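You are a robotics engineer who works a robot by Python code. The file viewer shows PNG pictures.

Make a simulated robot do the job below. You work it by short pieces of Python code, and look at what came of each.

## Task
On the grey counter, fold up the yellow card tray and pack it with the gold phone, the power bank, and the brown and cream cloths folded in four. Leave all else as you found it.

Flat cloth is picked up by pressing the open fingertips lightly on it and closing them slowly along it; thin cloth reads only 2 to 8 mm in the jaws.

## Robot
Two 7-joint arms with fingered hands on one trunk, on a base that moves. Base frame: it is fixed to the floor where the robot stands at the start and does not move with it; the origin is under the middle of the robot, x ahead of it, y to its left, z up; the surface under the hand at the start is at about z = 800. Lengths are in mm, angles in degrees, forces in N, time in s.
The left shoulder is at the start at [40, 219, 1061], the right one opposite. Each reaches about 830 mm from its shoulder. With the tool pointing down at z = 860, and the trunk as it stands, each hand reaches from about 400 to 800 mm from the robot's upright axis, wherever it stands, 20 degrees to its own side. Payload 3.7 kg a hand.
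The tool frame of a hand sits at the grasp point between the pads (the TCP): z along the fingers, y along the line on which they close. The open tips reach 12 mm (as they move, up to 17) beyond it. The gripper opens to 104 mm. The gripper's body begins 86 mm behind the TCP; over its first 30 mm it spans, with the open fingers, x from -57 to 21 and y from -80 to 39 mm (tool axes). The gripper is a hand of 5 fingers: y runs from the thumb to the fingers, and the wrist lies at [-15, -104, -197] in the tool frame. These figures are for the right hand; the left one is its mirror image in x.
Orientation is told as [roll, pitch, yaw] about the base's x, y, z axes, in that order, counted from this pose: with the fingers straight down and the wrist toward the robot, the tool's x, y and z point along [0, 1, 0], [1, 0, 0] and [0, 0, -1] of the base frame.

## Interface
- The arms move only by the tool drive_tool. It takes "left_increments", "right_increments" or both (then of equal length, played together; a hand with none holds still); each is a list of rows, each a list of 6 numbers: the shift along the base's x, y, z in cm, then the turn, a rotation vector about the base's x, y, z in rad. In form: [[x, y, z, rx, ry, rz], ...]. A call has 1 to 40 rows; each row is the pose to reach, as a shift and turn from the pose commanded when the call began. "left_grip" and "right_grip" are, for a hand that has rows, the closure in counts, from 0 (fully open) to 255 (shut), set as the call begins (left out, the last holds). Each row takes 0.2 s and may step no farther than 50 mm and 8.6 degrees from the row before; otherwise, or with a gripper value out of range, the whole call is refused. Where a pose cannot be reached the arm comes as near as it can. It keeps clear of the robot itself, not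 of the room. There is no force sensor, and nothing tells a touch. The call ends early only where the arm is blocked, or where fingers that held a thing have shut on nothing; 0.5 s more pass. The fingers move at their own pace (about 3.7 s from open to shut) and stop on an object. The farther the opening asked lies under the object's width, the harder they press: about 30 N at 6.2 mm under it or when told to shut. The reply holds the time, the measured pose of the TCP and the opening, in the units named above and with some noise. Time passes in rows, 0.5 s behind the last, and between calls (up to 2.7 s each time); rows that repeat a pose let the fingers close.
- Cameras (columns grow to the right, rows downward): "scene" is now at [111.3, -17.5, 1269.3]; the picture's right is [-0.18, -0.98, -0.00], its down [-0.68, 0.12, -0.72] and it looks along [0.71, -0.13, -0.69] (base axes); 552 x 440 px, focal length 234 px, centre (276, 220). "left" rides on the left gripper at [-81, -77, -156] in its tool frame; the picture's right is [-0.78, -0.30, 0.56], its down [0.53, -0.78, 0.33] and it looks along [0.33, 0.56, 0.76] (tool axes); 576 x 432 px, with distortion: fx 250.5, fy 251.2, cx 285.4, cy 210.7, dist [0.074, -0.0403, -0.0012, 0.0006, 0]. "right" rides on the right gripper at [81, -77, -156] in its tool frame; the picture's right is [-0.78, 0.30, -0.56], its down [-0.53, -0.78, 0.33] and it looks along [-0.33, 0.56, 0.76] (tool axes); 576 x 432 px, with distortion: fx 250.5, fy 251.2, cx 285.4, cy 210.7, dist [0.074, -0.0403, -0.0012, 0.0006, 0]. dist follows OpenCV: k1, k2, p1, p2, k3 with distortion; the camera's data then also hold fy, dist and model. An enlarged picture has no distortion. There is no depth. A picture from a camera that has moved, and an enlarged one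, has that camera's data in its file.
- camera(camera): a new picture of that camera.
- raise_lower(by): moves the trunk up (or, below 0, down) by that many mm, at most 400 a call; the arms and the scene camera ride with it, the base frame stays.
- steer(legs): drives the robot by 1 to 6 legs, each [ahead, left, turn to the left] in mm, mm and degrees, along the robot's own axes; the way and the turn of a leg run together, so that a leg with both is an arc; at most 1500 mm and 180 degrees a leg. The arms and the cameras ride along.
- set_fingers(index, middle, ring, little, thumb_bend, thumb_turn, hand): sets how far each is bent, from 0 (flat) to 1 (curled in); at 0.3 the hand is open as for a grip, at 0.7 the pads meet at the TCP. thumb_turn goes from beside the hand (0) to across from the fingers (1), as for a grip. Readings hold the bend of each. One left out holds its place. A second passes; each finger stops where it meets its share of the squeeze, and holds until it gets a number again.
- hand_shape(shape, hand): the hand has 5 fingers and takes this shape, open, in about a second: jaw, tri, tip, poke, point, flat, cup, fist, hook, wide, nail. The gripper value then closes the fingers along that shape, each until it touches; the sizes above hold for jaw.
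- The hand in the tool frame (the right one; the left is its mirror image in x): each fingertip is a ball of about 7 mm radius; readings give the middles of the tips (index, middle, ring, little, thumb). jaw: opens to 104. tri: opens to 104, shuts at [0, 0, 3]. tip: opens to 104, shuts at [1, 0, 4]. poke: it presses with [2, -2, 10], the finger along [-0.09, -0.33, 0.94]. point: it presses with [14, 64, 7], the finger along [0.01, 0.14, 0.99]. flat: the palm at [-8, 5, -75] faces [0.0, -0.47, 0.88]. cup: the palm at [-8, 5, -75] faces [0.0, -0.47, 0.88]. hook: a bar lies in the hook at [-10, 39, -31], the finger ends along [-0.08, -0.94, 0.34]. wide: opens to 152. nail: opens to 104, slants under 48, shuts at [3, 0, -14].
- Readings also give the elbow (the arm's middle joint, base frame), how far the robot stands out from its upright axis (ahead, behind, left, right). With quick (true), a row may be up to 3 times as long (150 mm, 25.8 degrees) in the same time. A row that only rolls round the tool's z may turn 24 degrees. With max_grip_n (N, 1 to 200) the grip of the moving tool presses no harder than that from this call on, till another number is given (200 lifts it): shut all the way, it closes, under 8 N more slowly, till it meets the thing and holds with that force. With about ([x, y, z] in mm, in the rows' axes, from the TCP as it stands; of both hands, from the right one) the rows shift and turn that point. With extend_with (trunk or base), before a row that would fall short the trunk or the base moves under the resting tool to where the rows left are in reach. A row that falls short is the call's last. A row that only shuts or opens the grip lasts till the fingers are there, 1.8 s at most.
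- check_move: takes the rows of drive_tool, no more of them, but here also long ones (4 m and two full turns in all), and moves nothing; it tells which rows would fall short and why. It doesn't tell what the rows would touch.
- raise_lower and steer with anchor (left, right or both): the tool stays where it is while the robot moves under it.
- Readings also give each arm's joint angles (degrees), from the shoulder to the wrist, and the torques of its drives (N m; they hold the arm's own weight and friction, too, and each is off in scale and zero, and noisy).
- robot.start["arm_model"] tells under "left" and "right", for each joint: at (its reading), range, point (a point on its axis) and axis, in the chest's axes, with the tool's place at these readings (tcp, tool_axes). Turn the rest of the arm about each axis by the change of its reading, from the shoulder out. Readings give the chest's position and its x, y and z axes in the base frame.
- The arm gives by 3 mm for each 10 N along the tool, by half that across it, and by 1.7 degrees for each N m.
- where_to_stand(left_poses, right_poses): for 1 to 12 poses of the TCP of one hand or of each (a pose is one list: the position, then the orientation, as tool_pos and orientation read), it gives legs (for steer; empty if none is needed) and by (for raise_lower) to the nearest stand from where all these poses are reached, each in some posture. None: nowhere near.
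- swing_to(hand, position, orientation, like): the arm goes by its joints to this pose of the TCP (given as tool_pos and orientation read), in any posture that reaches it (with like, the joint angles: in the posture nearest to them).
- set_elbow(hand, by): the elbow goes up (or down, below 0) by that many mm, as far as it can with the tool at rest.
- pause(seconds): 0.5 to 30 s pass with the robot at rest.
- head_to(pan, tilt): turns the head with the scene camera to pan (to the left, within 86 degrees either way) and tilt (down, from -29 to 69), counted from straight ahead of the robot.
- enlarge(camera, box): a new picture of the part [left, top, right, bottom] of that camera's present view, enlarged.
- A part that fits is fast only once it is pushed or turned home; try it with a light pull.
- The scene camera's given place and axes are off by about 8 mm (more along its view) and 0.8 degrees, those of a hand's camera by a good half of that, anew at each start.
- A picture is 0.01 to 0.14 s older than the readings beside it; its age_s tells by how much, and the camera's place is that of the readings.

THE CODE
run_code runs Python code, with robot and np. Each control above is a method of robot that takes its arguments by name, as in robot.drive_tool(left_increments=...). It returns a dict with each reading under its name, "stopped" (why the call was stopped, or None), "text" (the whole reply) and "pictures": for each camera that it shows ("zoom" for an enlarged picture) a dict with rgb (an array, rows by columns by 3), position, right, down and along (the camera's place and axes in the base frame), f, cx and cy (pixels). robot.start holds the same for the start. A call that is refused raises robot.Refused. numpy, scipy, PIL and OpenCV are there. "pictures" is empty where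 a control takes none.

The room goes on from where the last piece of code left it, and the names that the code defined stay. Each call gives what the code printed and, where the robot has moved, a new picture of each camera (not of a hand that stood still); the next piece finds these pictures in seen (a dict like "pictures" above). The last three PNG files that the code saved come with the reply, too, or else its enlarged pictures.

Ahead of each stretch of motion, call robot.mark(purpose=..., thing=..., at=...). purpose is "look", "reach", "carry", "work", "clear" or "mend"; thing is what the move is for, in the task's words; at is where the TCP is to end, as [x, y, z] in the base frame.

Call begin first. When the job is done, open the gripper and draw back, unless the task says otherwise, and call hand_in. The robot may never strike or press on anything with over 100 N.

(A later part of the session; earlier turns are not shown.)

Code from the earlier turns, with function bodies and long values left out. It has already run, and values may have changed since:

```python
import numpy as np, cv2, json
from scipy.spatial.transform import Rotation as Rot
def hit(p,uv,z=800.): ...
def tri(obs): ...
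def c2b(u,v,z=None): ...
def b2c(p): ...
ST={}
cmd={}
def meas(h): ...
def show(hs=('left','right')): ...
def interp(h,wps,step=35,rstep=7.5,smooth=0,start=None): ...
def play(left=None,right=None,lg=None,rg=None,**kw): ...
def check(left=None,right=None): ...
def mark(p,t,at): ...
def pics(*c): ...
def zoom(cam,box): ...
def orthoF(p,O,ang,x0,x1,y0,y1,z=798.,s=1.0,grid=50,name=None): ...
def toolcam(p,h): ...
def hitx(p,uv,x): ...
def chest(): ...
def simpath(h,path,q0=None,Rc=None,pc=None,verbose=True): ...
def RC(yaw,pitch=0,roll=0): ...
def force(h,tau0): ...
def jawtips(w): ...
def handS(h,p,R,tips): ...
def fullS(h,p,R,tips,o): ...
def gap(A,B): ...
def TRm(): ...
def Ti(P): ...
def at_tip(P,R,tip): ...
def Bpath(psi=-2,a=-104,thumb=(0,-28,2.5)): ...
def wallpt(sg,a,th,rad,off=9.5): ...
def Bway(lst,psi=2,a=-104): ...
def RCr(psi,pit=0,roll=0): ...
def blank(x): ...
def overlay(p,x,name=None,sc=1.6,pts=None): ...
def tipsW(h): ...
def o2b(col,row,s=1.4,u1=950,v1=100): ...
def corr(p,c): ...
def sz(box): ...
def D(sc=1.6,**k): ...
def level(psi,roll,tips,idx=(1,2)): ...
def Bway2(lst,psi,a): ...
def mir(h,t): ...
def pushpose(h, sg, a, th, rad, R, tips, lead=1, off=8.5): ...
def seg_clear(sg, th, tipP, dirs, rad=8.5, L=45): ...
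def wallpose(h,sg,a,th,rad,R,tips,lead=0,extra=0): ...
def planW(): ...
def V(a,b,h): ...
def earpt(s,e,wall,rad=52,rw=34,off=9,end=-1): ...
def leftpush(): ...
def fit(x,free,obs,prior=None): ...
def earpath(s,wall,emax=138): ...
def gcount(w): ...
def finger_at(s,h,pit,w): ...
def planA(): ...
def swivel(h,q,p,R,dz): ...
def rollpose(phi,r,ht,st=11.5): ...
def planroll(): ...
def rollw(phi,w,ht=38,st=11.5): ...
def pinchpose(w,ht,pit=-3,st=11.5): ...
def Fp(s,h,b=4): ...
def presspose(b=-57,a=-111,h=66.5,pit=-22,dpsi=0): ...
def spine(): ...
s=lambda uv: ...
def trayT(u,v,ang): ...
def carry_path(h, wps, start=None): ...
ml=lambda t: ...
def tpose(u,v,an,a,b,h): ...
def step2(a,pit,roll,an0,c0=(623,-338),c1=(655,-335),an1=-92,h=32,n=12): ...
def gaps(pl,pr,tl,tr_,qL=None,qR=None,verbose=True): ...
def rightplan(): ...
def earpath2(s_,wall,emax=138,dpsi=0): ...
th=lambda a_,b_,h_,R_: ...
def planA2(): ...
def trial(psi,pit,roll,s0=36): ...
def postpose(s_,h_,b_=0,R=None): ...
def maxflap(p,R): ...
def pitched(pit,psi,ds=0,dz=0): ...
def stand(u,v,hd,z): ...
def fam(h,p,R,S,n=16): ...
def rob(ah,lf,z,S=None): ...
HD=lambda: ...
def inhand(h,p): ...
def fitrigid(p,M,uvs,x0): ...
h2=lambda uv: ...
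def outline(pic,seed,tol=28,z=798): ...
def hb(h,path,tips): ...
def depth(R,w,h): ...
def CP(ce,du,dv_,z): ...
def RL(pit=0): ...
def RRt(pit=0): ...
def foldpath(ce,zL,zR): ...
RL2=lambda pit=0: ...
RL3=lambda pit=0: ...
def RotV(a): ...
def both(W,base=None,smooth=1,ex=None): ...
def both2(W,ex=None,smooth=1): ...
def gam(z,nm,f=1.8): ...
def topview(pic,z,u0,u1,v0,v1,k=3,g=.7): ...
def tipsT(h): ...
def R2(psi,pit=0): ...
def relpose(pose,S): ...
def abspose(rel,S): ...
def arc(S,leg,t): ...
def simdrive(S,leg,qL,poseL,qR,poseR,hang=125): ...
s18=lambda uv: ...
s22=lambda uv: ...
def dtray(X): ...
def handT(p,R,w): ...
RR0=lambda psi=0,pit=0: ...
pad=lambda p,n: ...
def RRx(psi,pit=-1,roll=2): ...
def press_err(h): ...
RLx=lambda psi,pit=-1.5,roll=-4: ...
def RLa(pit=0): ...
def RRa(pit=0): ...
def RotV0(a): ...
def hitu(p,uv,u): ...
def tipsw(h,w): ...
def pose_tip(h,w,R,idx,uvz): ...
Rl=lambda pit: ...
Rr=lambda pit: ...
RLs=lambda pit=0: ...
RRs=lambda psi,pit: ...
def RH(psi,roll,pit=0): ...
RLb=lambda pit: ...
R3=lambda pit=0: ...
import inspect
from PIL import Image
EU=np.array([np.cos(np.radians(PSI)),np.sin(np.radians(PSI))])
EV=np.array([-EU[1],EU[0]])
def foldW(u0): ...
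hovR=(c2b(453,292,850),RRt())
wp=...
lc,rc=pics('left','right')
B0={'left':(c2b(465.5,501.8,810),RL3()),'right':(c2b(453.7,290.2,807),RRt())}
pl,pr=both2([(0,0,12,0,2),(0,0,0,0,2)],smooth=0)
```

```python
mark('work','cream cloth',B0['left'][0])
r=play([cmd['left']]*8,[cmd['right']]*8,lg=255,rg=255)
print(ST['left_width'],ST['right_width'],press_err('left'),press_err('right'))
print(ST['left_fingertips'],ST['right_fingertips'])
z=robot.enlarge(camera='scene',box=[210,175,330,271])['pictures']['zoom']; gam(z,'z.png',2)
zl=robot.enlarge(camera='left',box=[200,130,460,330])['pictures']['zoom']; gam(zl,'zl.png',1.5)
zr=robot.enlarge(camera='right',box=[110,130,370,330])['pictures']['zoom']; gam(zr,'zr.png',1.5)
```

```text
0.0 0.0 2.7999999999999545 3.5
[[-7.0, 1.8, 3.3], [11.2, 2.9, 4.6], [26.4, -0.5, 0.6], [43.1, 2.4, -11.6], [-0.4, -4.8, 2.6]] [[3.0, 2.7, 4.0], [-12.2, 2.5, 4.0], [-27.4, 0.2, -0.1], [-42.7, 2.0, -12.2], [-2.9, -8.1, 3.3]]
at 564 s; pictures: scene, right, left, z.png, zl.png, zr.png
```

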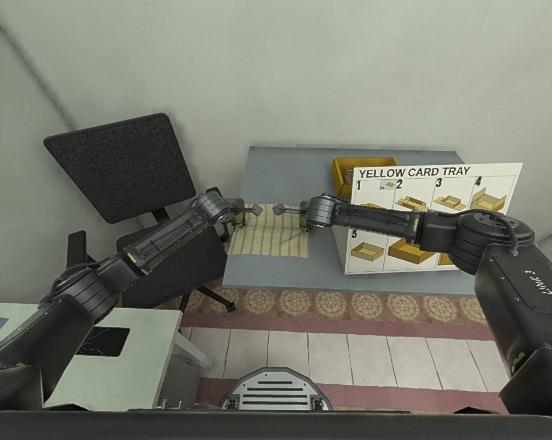

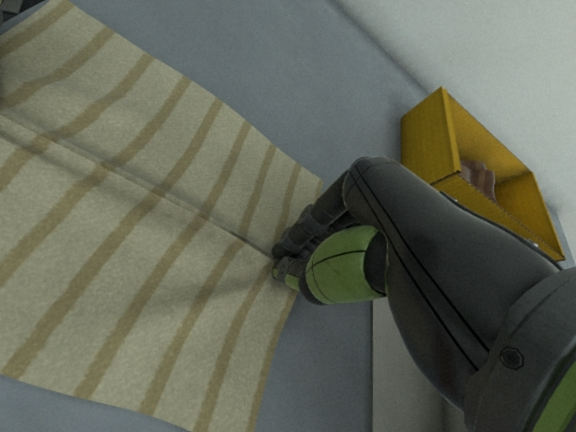

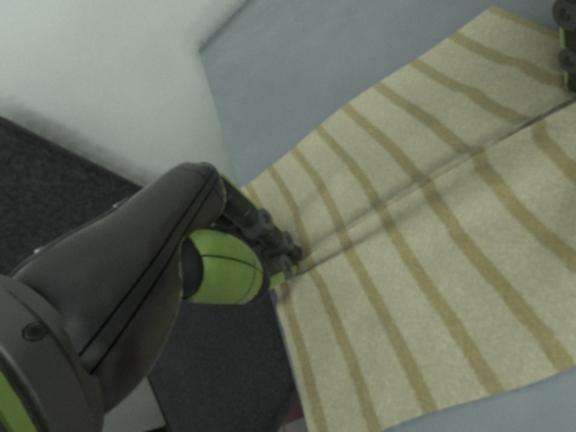

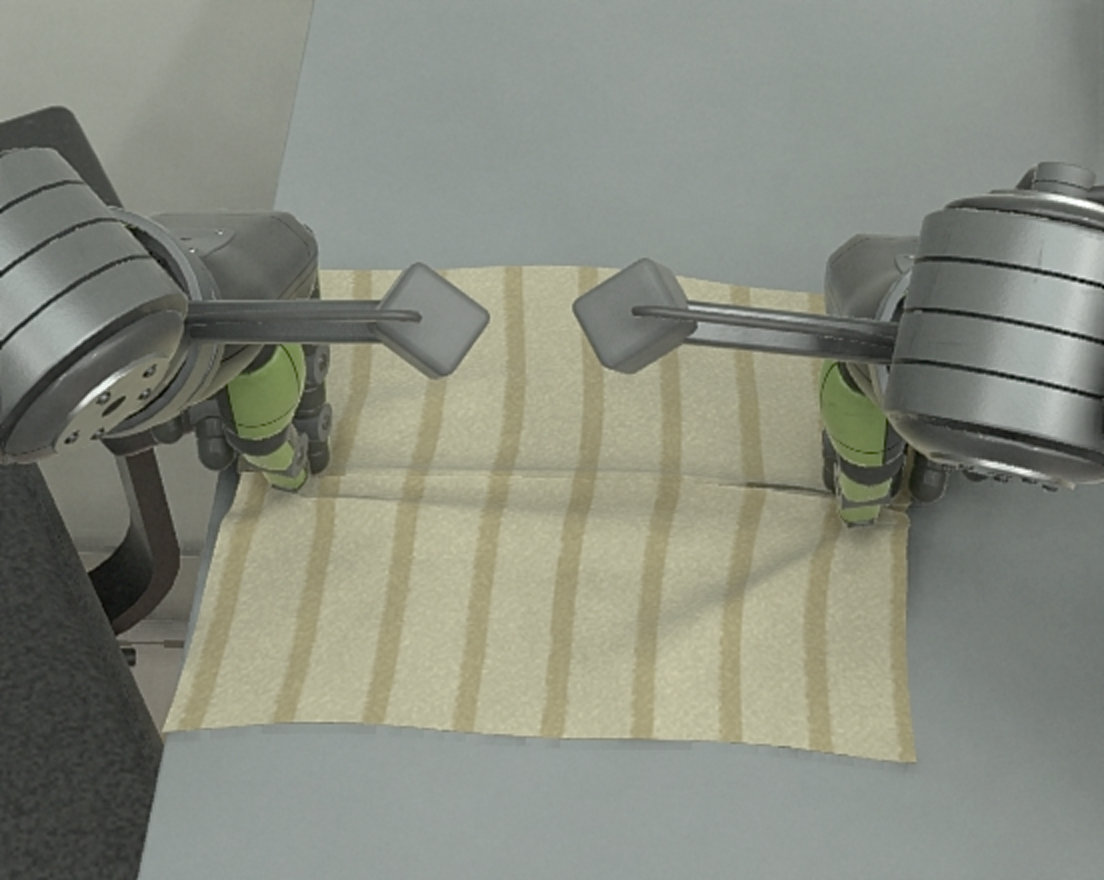

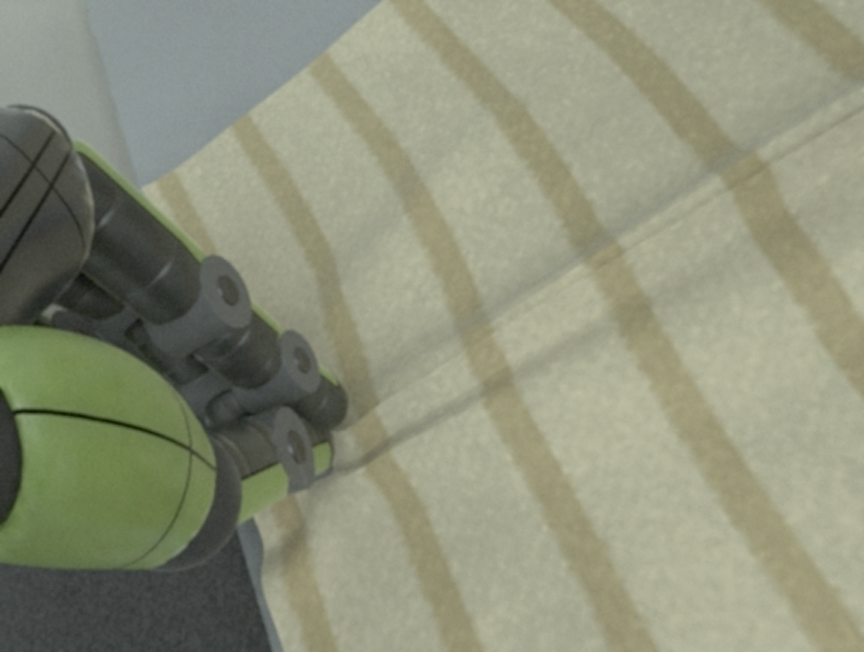

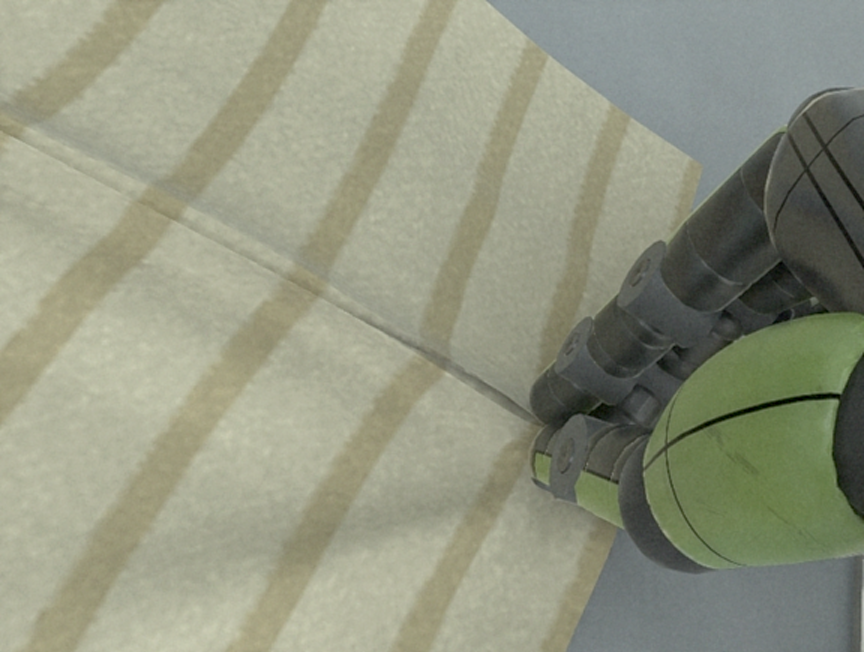

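```python
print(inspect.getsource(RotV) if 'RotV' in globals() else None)
def both3(W,ex=None,smooth=1):
    out={}
    for h in('left','right'):
        p,R=B0[h]; e=(ex or {}).get(h,np.zeros(3))
        out[h]=interp(h,[(p+c2b(*(EU*du+EV*dv_),dz)+e,Rot.from_rotvec(c2b(EV[0],EV[1],0)*np.radians(pi)).as_matrix()@R,n) for (du,dv_,dz,pi,n) in W],smooth=smooth)
    return out['left'],out['right']
pl,pr=both3([(0,0,20,0,3),(0,0,100,-2,6),(0,0,132,-4,3)])
check(left=pl,right=pr); gaps(pl,pr,jawtips(0),jawtips(0)); print(hb('right',pr,jawtips(0)))
mark('work','cream cloth',pl[-1][0])
r=play(pl,pr); show()
z=robot.enlarge(camera='scene',box=[200,160,340,272])['pictures']['zoom']; gam(z,'z.png',2)
lc,rc=pics('left','right'); gam(lc,'lc.png',1.5); gam(rc,'rc.png',1.5)
```

```text
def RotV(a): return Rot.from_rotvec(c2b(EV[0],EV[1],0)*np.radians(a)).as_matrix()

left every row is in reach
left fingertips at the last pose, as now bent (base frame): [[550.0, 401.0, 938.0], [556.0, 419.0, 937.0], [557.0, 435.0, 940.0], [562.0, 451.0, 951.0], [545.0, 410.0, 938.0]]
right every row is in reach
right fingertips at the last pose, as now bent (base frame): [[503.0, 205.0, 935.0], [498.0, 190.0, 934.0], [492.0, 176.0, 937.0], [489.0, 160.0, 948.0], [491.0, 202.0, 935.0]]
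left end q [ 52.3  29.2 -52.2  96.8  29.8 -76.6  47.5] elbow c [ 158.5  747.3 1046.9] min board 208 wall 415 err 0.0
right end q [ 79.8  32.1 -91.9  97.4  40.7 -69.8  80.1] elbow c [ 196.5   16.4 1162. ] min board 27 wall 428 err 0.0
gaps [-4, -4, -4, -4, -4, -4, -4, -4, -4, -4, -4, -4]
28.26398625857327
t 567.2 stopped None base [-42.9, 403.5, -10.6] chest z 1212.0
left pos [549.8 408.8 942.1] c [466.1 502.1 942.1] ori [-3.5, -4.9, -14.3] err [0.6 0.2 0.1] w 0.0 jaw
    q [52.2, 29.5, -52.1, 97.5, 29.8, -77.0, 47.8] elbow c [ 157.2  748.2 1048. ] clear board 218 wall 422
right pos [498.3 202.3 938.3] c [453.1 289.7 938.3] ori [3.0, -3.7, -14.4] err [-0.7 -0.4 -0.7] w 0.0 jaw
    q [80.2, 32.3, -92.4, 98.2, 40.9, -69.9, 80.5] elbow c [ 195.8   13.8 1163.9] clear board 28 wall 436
at 568 s; pictures: scene, right, left, z.png, lc.png, rc.png
```

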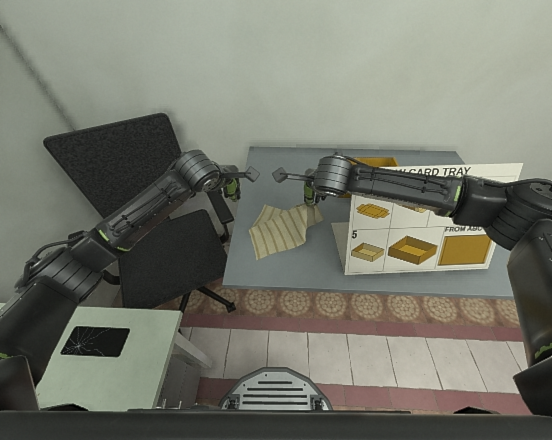

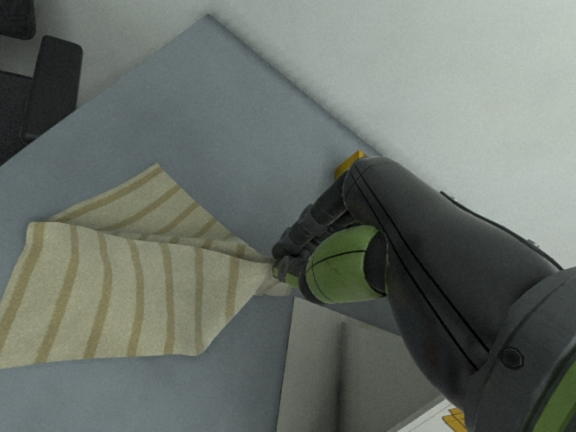

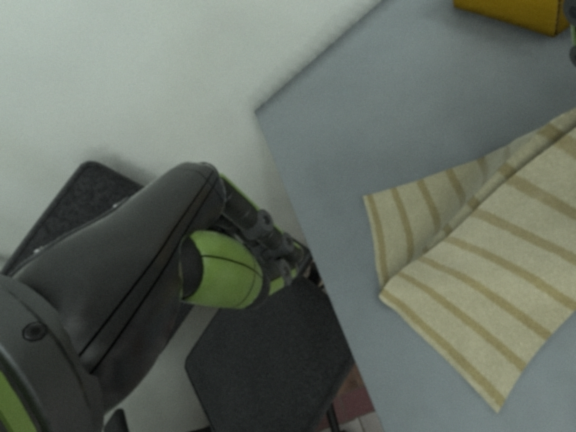

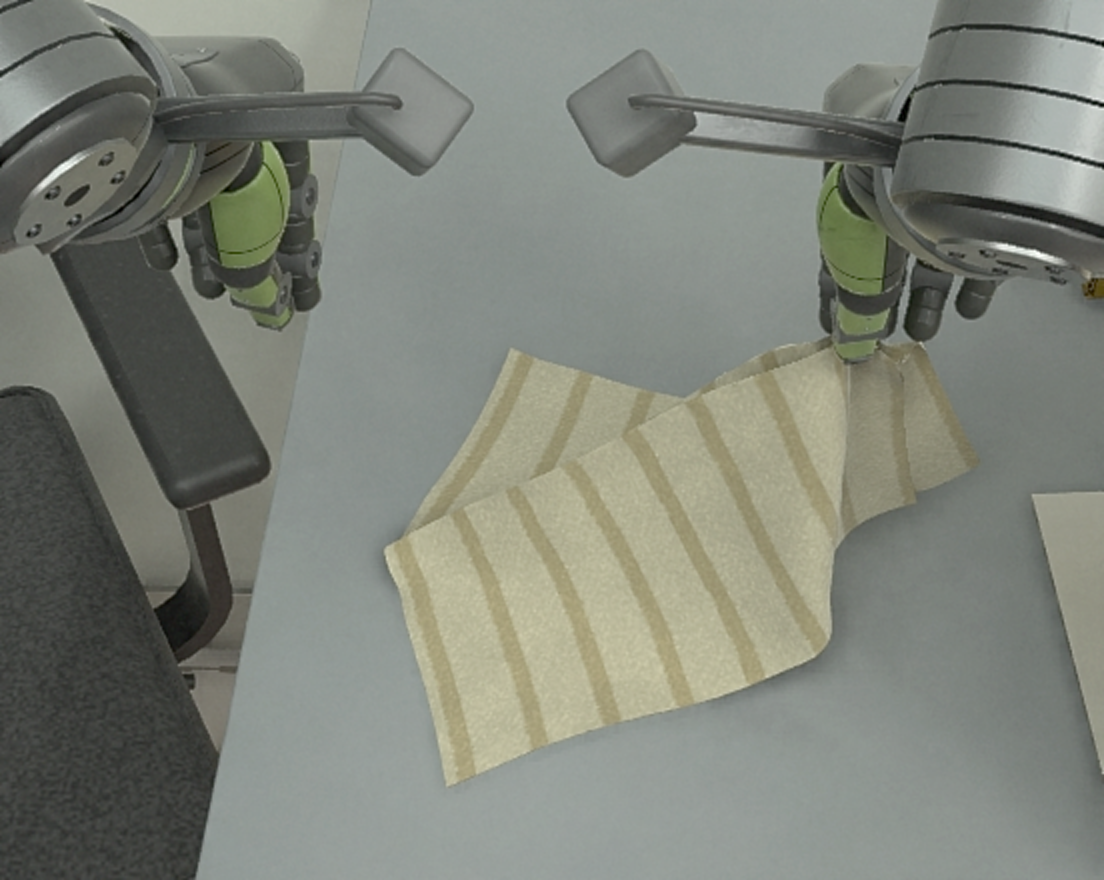

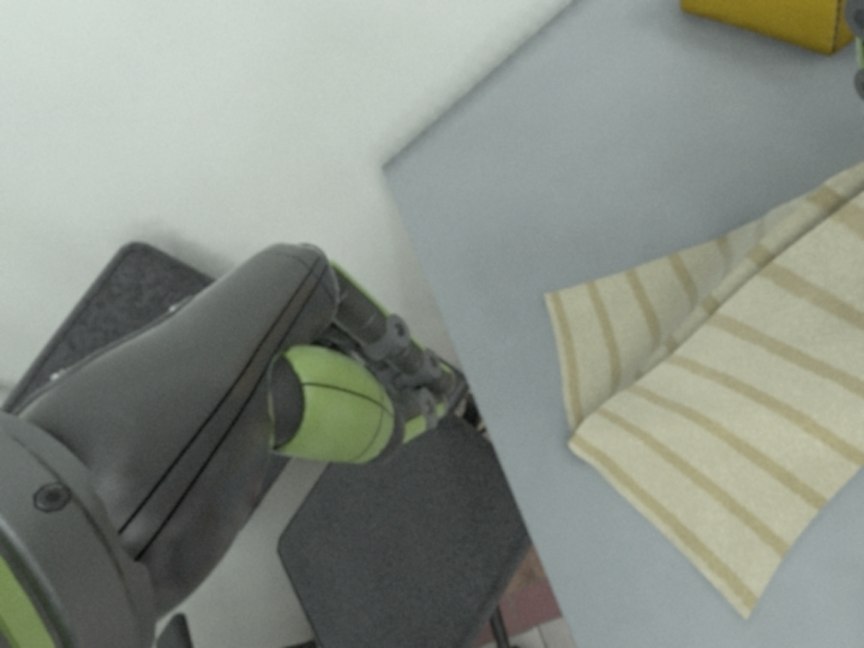

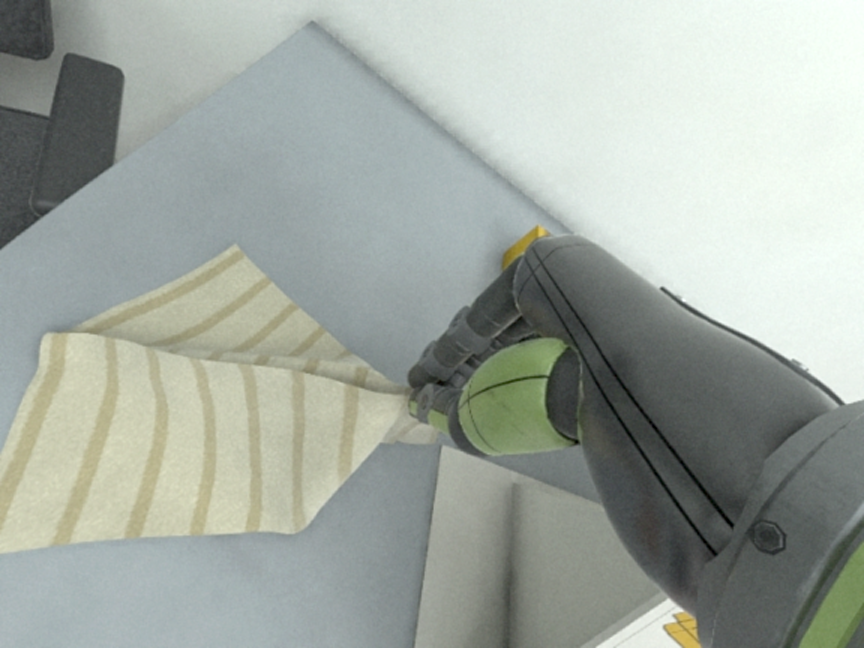

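```python
zl=robot.enlarge(camera='left',box=[340,130,576,420])['pictures']['zoom']; gam(zl,'zl.png',2)
zr=robot.enlarge(camera='right',box=[0,150,290,380])['pictures']['zoom']; gam(zr,'zr.png',2)
zs=robot.enlarge(camera='scene',box=[240,195,330,267])['pictures']['zoom']; gam(zs,'zs.png',2)
print(ST['left_fingertips'],ST['right_fingertips'])
```

```text
[[-6.4, 0.9, 3.4], [11.2, 2.9, 4.6], [26.8, 3.9, 0.8], [42.8, 6.0, -12.6], [2.4, -5.9, 1.8]] [[3.0, 2.7, 4.0], [-12.6, 3.0, 4.0], [-27.4, 0.2, -0.1], [-42.7, 2.0, -12.2], [-2.9, -8.1, 3.3]]
at 572 s; pictures: zl.png, zr.png, zs.png
```

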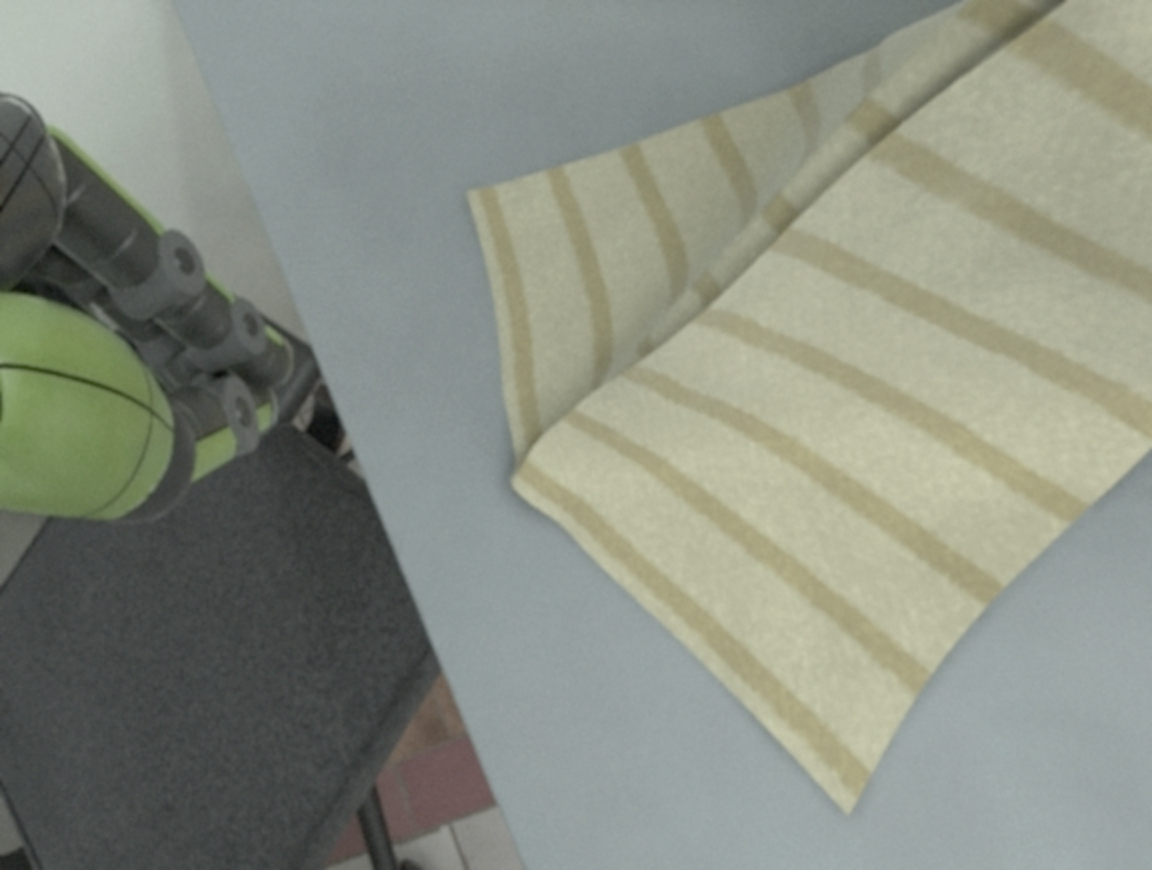

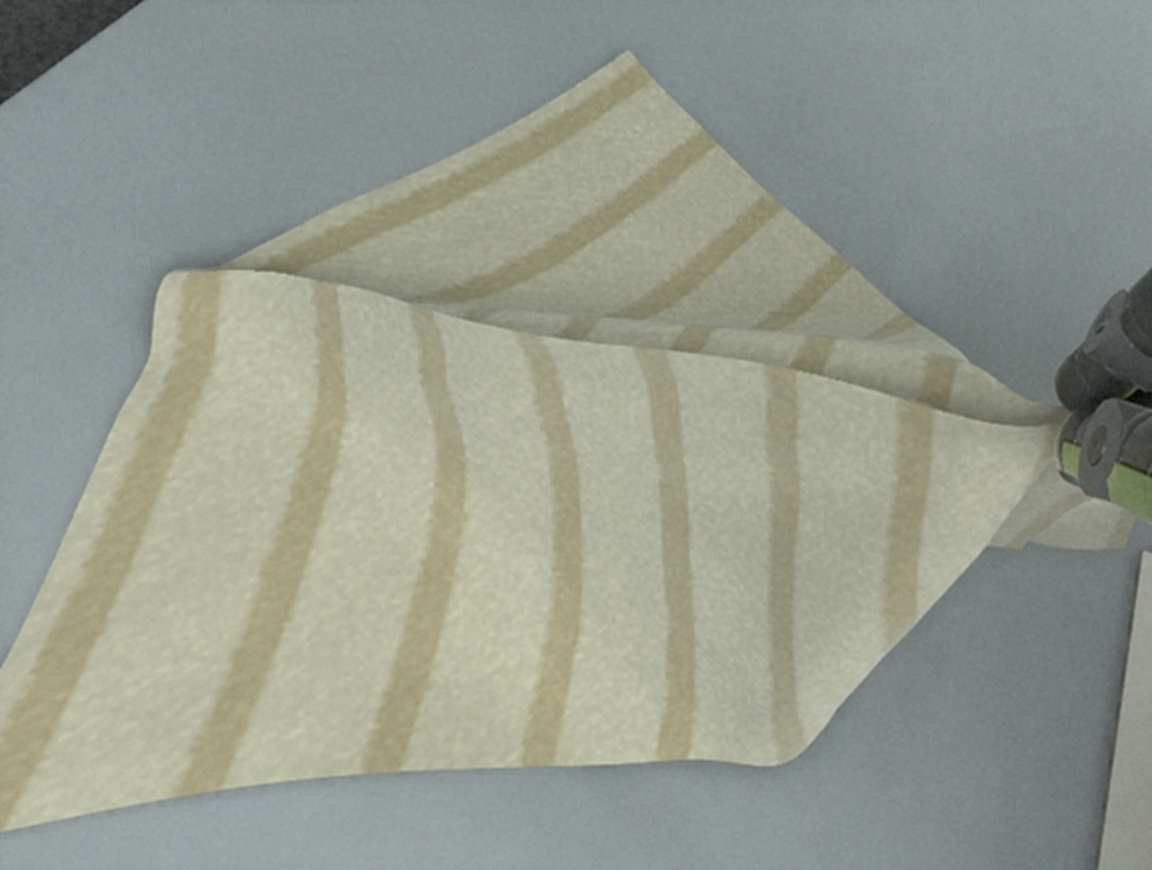

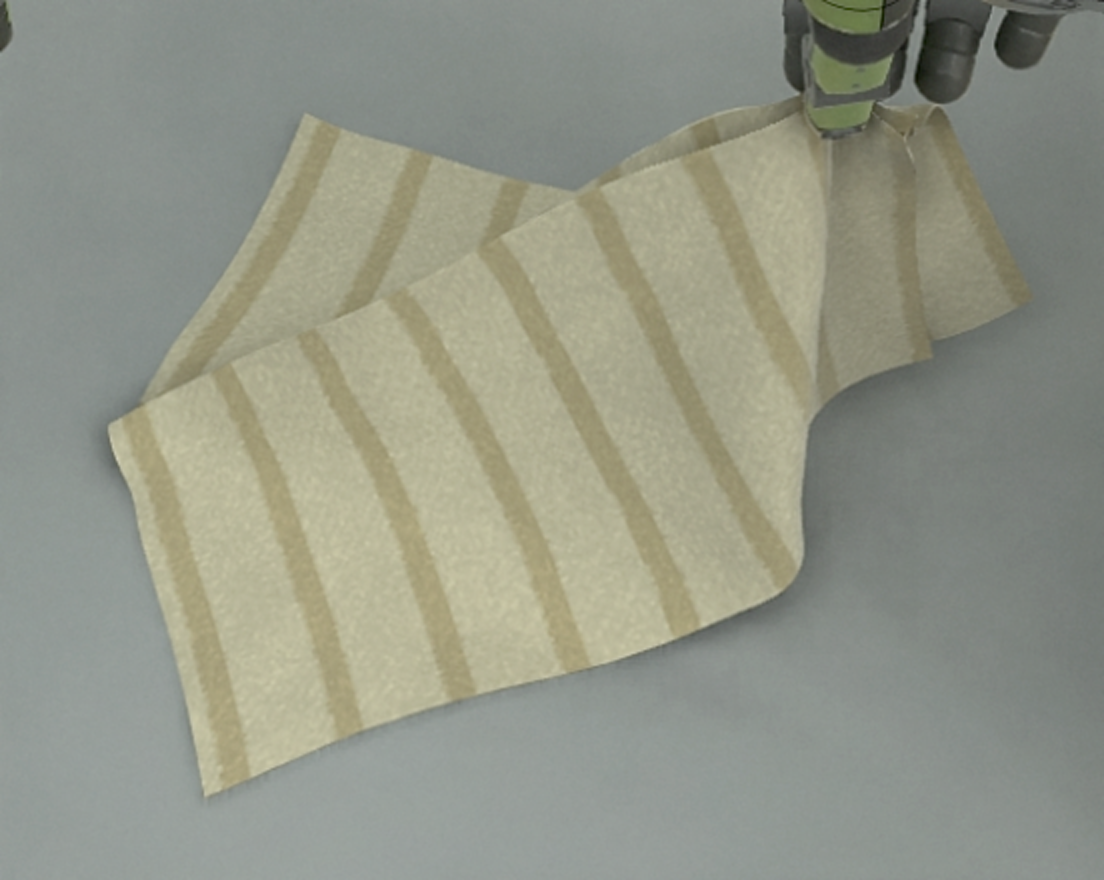

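```python
pts={'end':((513,480),(168,274),(110,425)),'s1':((528,465),(203,271),(135,410)),'s2':((570,413),(324,284),(225,366)),'s3':((622,372),(422,307),(307,335)),'s4':((697,318),(530,335),(395,293)),'s5':((778,238),(650,350),(492,245)),
'FL':((468,190),(630,50),(305,113)),'NL':((850,815),None,(205,797))}
for k,(a,b,c_) in pts.items():
    ob=[(zl,np.array(a)/2)]+([(zr,np.array(b)/2)] if b else [])
    X2,res2=tri([(zl,np.array(a)/2),(zs,np.array(c_)/2)])
    if b: X,res=tri(ob); print(k,'LR',b2c(X).round(1),res,' LS',b2c(X2).round(1),res2)
    else: print(k,'LS',b2c(X2).round(1),b2c(hit(zl,np.array(a)/2,800)[0]))
print(b2c(hit(zl,np.array((468,190))/2,800)[0]))
```

```text
end LR [453.5 476.5 784.7] [0.5 0.5]  LS [443.6 471.4 823.2] [0. 0.]
s1 LR [453.  467.2 796.8] [0.2 0.2]  LS [443.8 464.2 829.1] [0.4 0.4]
s2 LR [459.5 443.6 803.6] [0.3 0.3]  LS [448.2 441.7 841.6] [0.8 0.8]
s3 LR [459.9 420.8 814.1] [0.1 0.1]  LS [447.7 421.1 854. ] [1.8 1.8]
s4 LR [455.8 394.1 837.2] [0.1 0.1]  LS [444.2 398.4 874.1] [1.6 1.6]
s5 LR [454.3 368.8 864.8] [0.4 0.4]  LS [446.6 374.5 889. ] [1.4 1.4]
FL LR [583.3 424.2 777.7] [0.3 0.3]  LS [551.6 424.8 826.1] [1.2 1.2]
NL LS [338.6 442.3 814.7] [336.9 442.6 800. ]
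[568.7 424.9 800. ]
at 572 s; pictures: none, as the robot has not moved
```

```python
RL4=RCr(-4,-2.5,-5)
hv=(c2b(450,460,858),RL4)
pl=interp('left',[hv],step=16)
check(left=pl); gaps(pl,[cmd['right']],jawtips(44),jawtips(0))
gaps([(c2b(450,453,812),RL4)],[cmd['right']],jawtips(44),jawtips(0),verbose=False)
zl_a=zl
```

```text
left every row is in reach
left fingertips at the last pose, as now bent (base frame): [[526.0, 363.0, 855.0], [533.0, 380.0, 853.0], [537.0, 396.0, 856.0], [542.0, 412.0, 866.0], [522.0, 374.0, 855.0]]
left end q [ 45.7  23.6 -56.6  90.7  22.7 -70.   52. ] elbow c [ 147.1  718.2 1012. ] min board 174 wall 423 err 0.0
right end q [ 80.1  32.2 -92.4  97.7  40.7 -69.6  80.5] elbow c [ 197.7   16.  1163.8] min board 28 wall 434 err 0.0
gaps [-9, -10, -8, -1, 8, 18]
gaps [63]
at 574 s; pictures: scene
```

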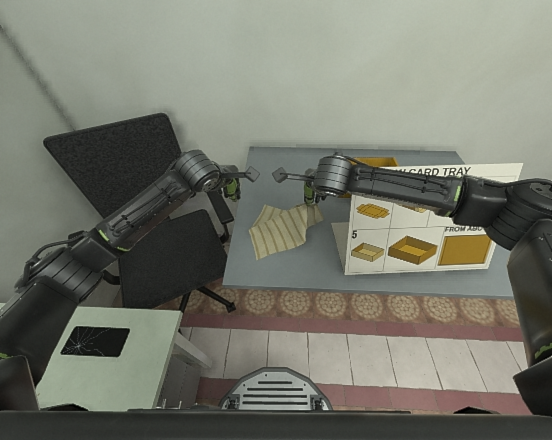

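```python
pl=interp('left',[(c2b(461,498,902),Rot.from_rotvec(.5*Rot.from_matrix(RL4@cmd['left'][1].T).as_rotvec()).as_matrix()@cmd['left'][1],3),(hv[0],RL4,5)],smooth=1)
gaps(pl,[cmd['right']],jawtips(44),jawtips(0),verbose=False)
mark('mend','cream cloth',c2b(450,454,811))
r=play(pl,lg=gcount(44)); show(('left',))
zl=robot.enlarge(camera='left',box=[230,60,576,420])['pictures']['zoom']; gam(zl,'zl.png',2)
```

```text
gaps [-4, -1, 2, 4, 5, 8, 13, 18]
t 576.0 stopped None base [-42.9, 403.5, -10.6] chest z 1212.0
left pos [526.3 370.1 857.4] c [450.  459.8 857.4] ori [-5.1, -2.8, -14.3] err [ 0.  -0.2 -0.6] w 45.2 jaw
    q [44.7, 23.6, -55.6, 91.5, 21.9, -70.2, 51.7] elbow c [ 142.3  718.  1009.8] clear board 176 wall 435
at 576 s; pictures: scene, left, zl.png
```

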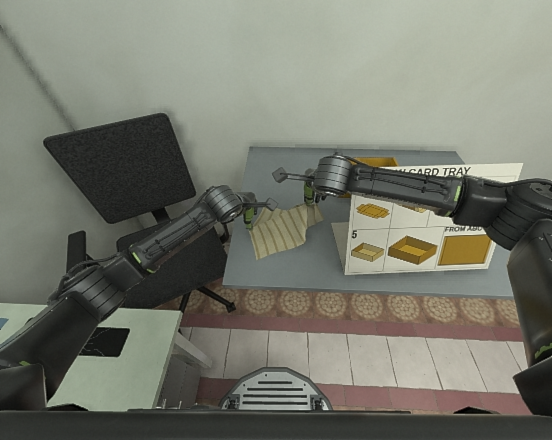

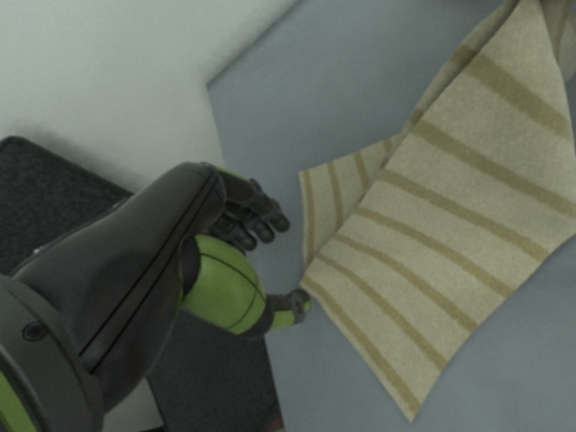

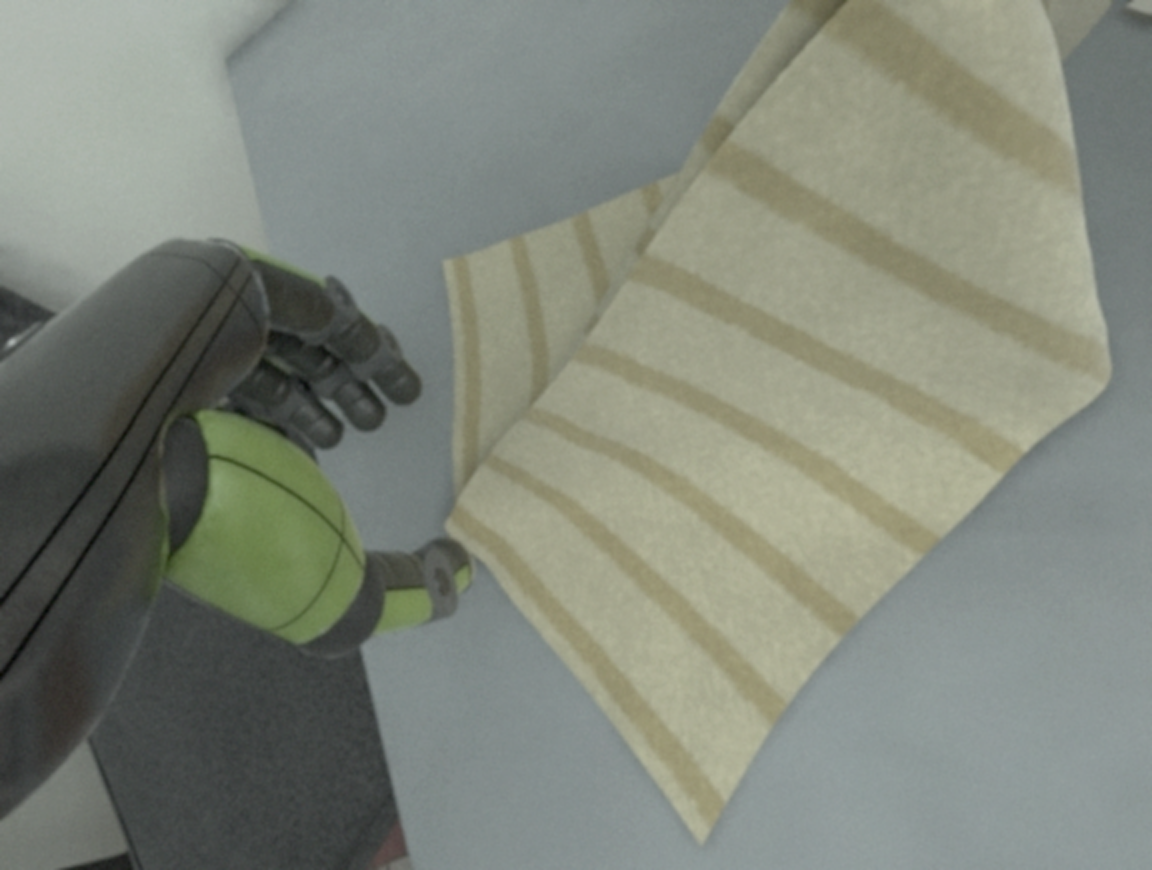

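```python
pts2={'end':((513,480),(446,523)),'s1':((528,465),(455,508)),'s2':((570,413),(487,460)),'s3':((622,372),(527,413)),'s4':((697,318),(577,352)),'s5':((778,238),(637,264)),'FL':((468,190),(445,262)),'NL':((850,815),(703,843))}
for k,(a,b) in pts2.items():
    X,res=tri([(zl_a,np.array(a)/2),(zl,np.array(b)/2)]); print(k,b2c(X).round(1),res,'dist to R',round(np.linalg.norm(X-meas('right')[0])))
Image.fromarray(topview(zl,803,320,600,340,520,k=3.2)).save('tl.png')
```

```text
end [446.7 473.  811.6] [0.1 0.1] dist to R 223
s1 [446.7 464.9 819. ] [0.1 0.1] dist to R 212
s2 [451.  443.2 830.5] [0.6 0.6] dist to R 187
s3 [451.1 422.1 842.3] [0.2 0.2] dist to R 163
s4 [446.5 398.4 865.8] [0.3 0.3] dist to R 131
s5 [447.3 374.5 884.9] [0. 0.] dist to R 100
FL [567.1 425.7 801.4] [0.8 0.8] dist to R 224
NL [337.8 442.5 805.2] [0.4 0.4] dist to R 233
at 576 s; pictures: tl.png
```

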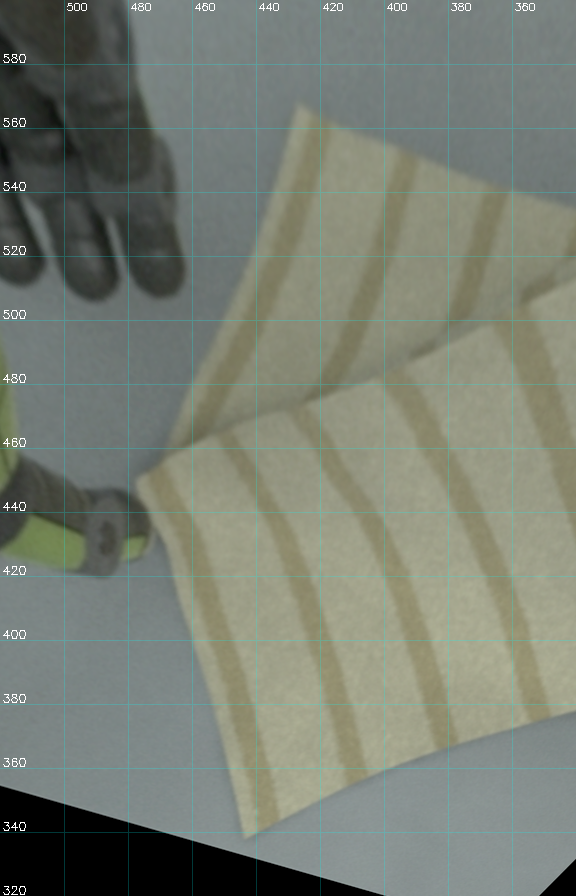

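```python
RL5=RCr(-4,-2.5,-10)
pl=interp('left',[(c2b(451.5,448,832),RL5,3),(c2b(451.5,446,813.5),None,3)],smooth=1)
gaps(pl,[cmd['right']],jawtips(44),jawtips(0),verbose=False)
r=play(pl,lg=gcount(36)); print('press',press_err('left'),ST['left_width'])
P,R=meas('left'); print([b2c(P+R@np.array(t)).round(1).tolist() for t in ST['left_fingertips']])
zl=robot.enlarge(camera='left',box=[200,150,440,340])['pictures']['zoom']; gam(zl,'zl.png',2)
```

```text
gaps [25, 32, 38, 45, 50, 56]
press -0.10000000000002274 36.5
[[476.7, 437.7, 811.9], [477.6, 455.1, 808.7], [479.9, 471.1, 809.7], [482.2, 488.3, 819.3], [425.8, 447.1, 809.2]]
at 578 s; pictures: scene, left, zl.png
```

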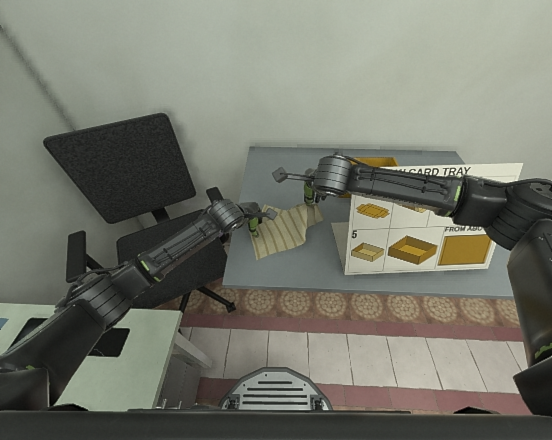

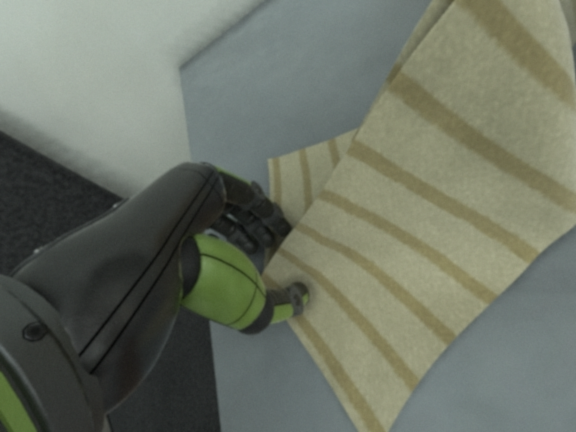

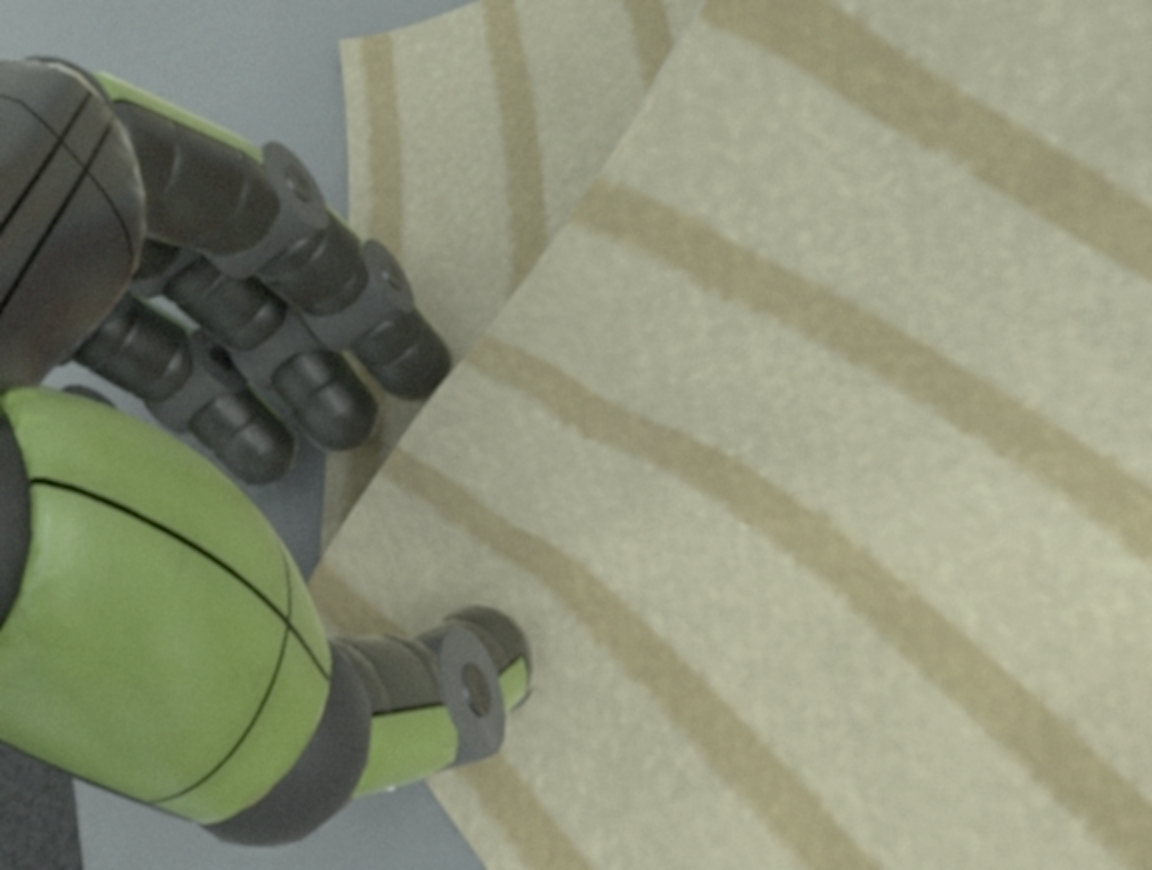

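```python
r=play([(c2b(451.5,446,812.8),RL5)]*8,lg=255); print('press',press_err('left'),ST['left_width'],ST['left_fingertips'],ST['left_bend'])
zl=robot.enlarge(camera='left',box=[200,150,440,340])['pictures']['zoom']; gam(zl,'zl.png',2)
zs=robot.enlarge(camera='scene',box=[235,190,325,262])['pictures']['zoom']; gam(zs,'zs.png',2)
```

```text
press 0.6000000000000227 0.0 [[-3.1, 4.2, 4.4], [10.4, 1.0, 3.9], [28.1, -1.0, 0.3], [42.6, 2.1, -12.0], [0.6, -8.7, 3.9]] [0.68, 0.71, 0.72, 0.72, 0.7, 1.0]
at 581 s; pictures: scene, left, zl.png, zs.png
```

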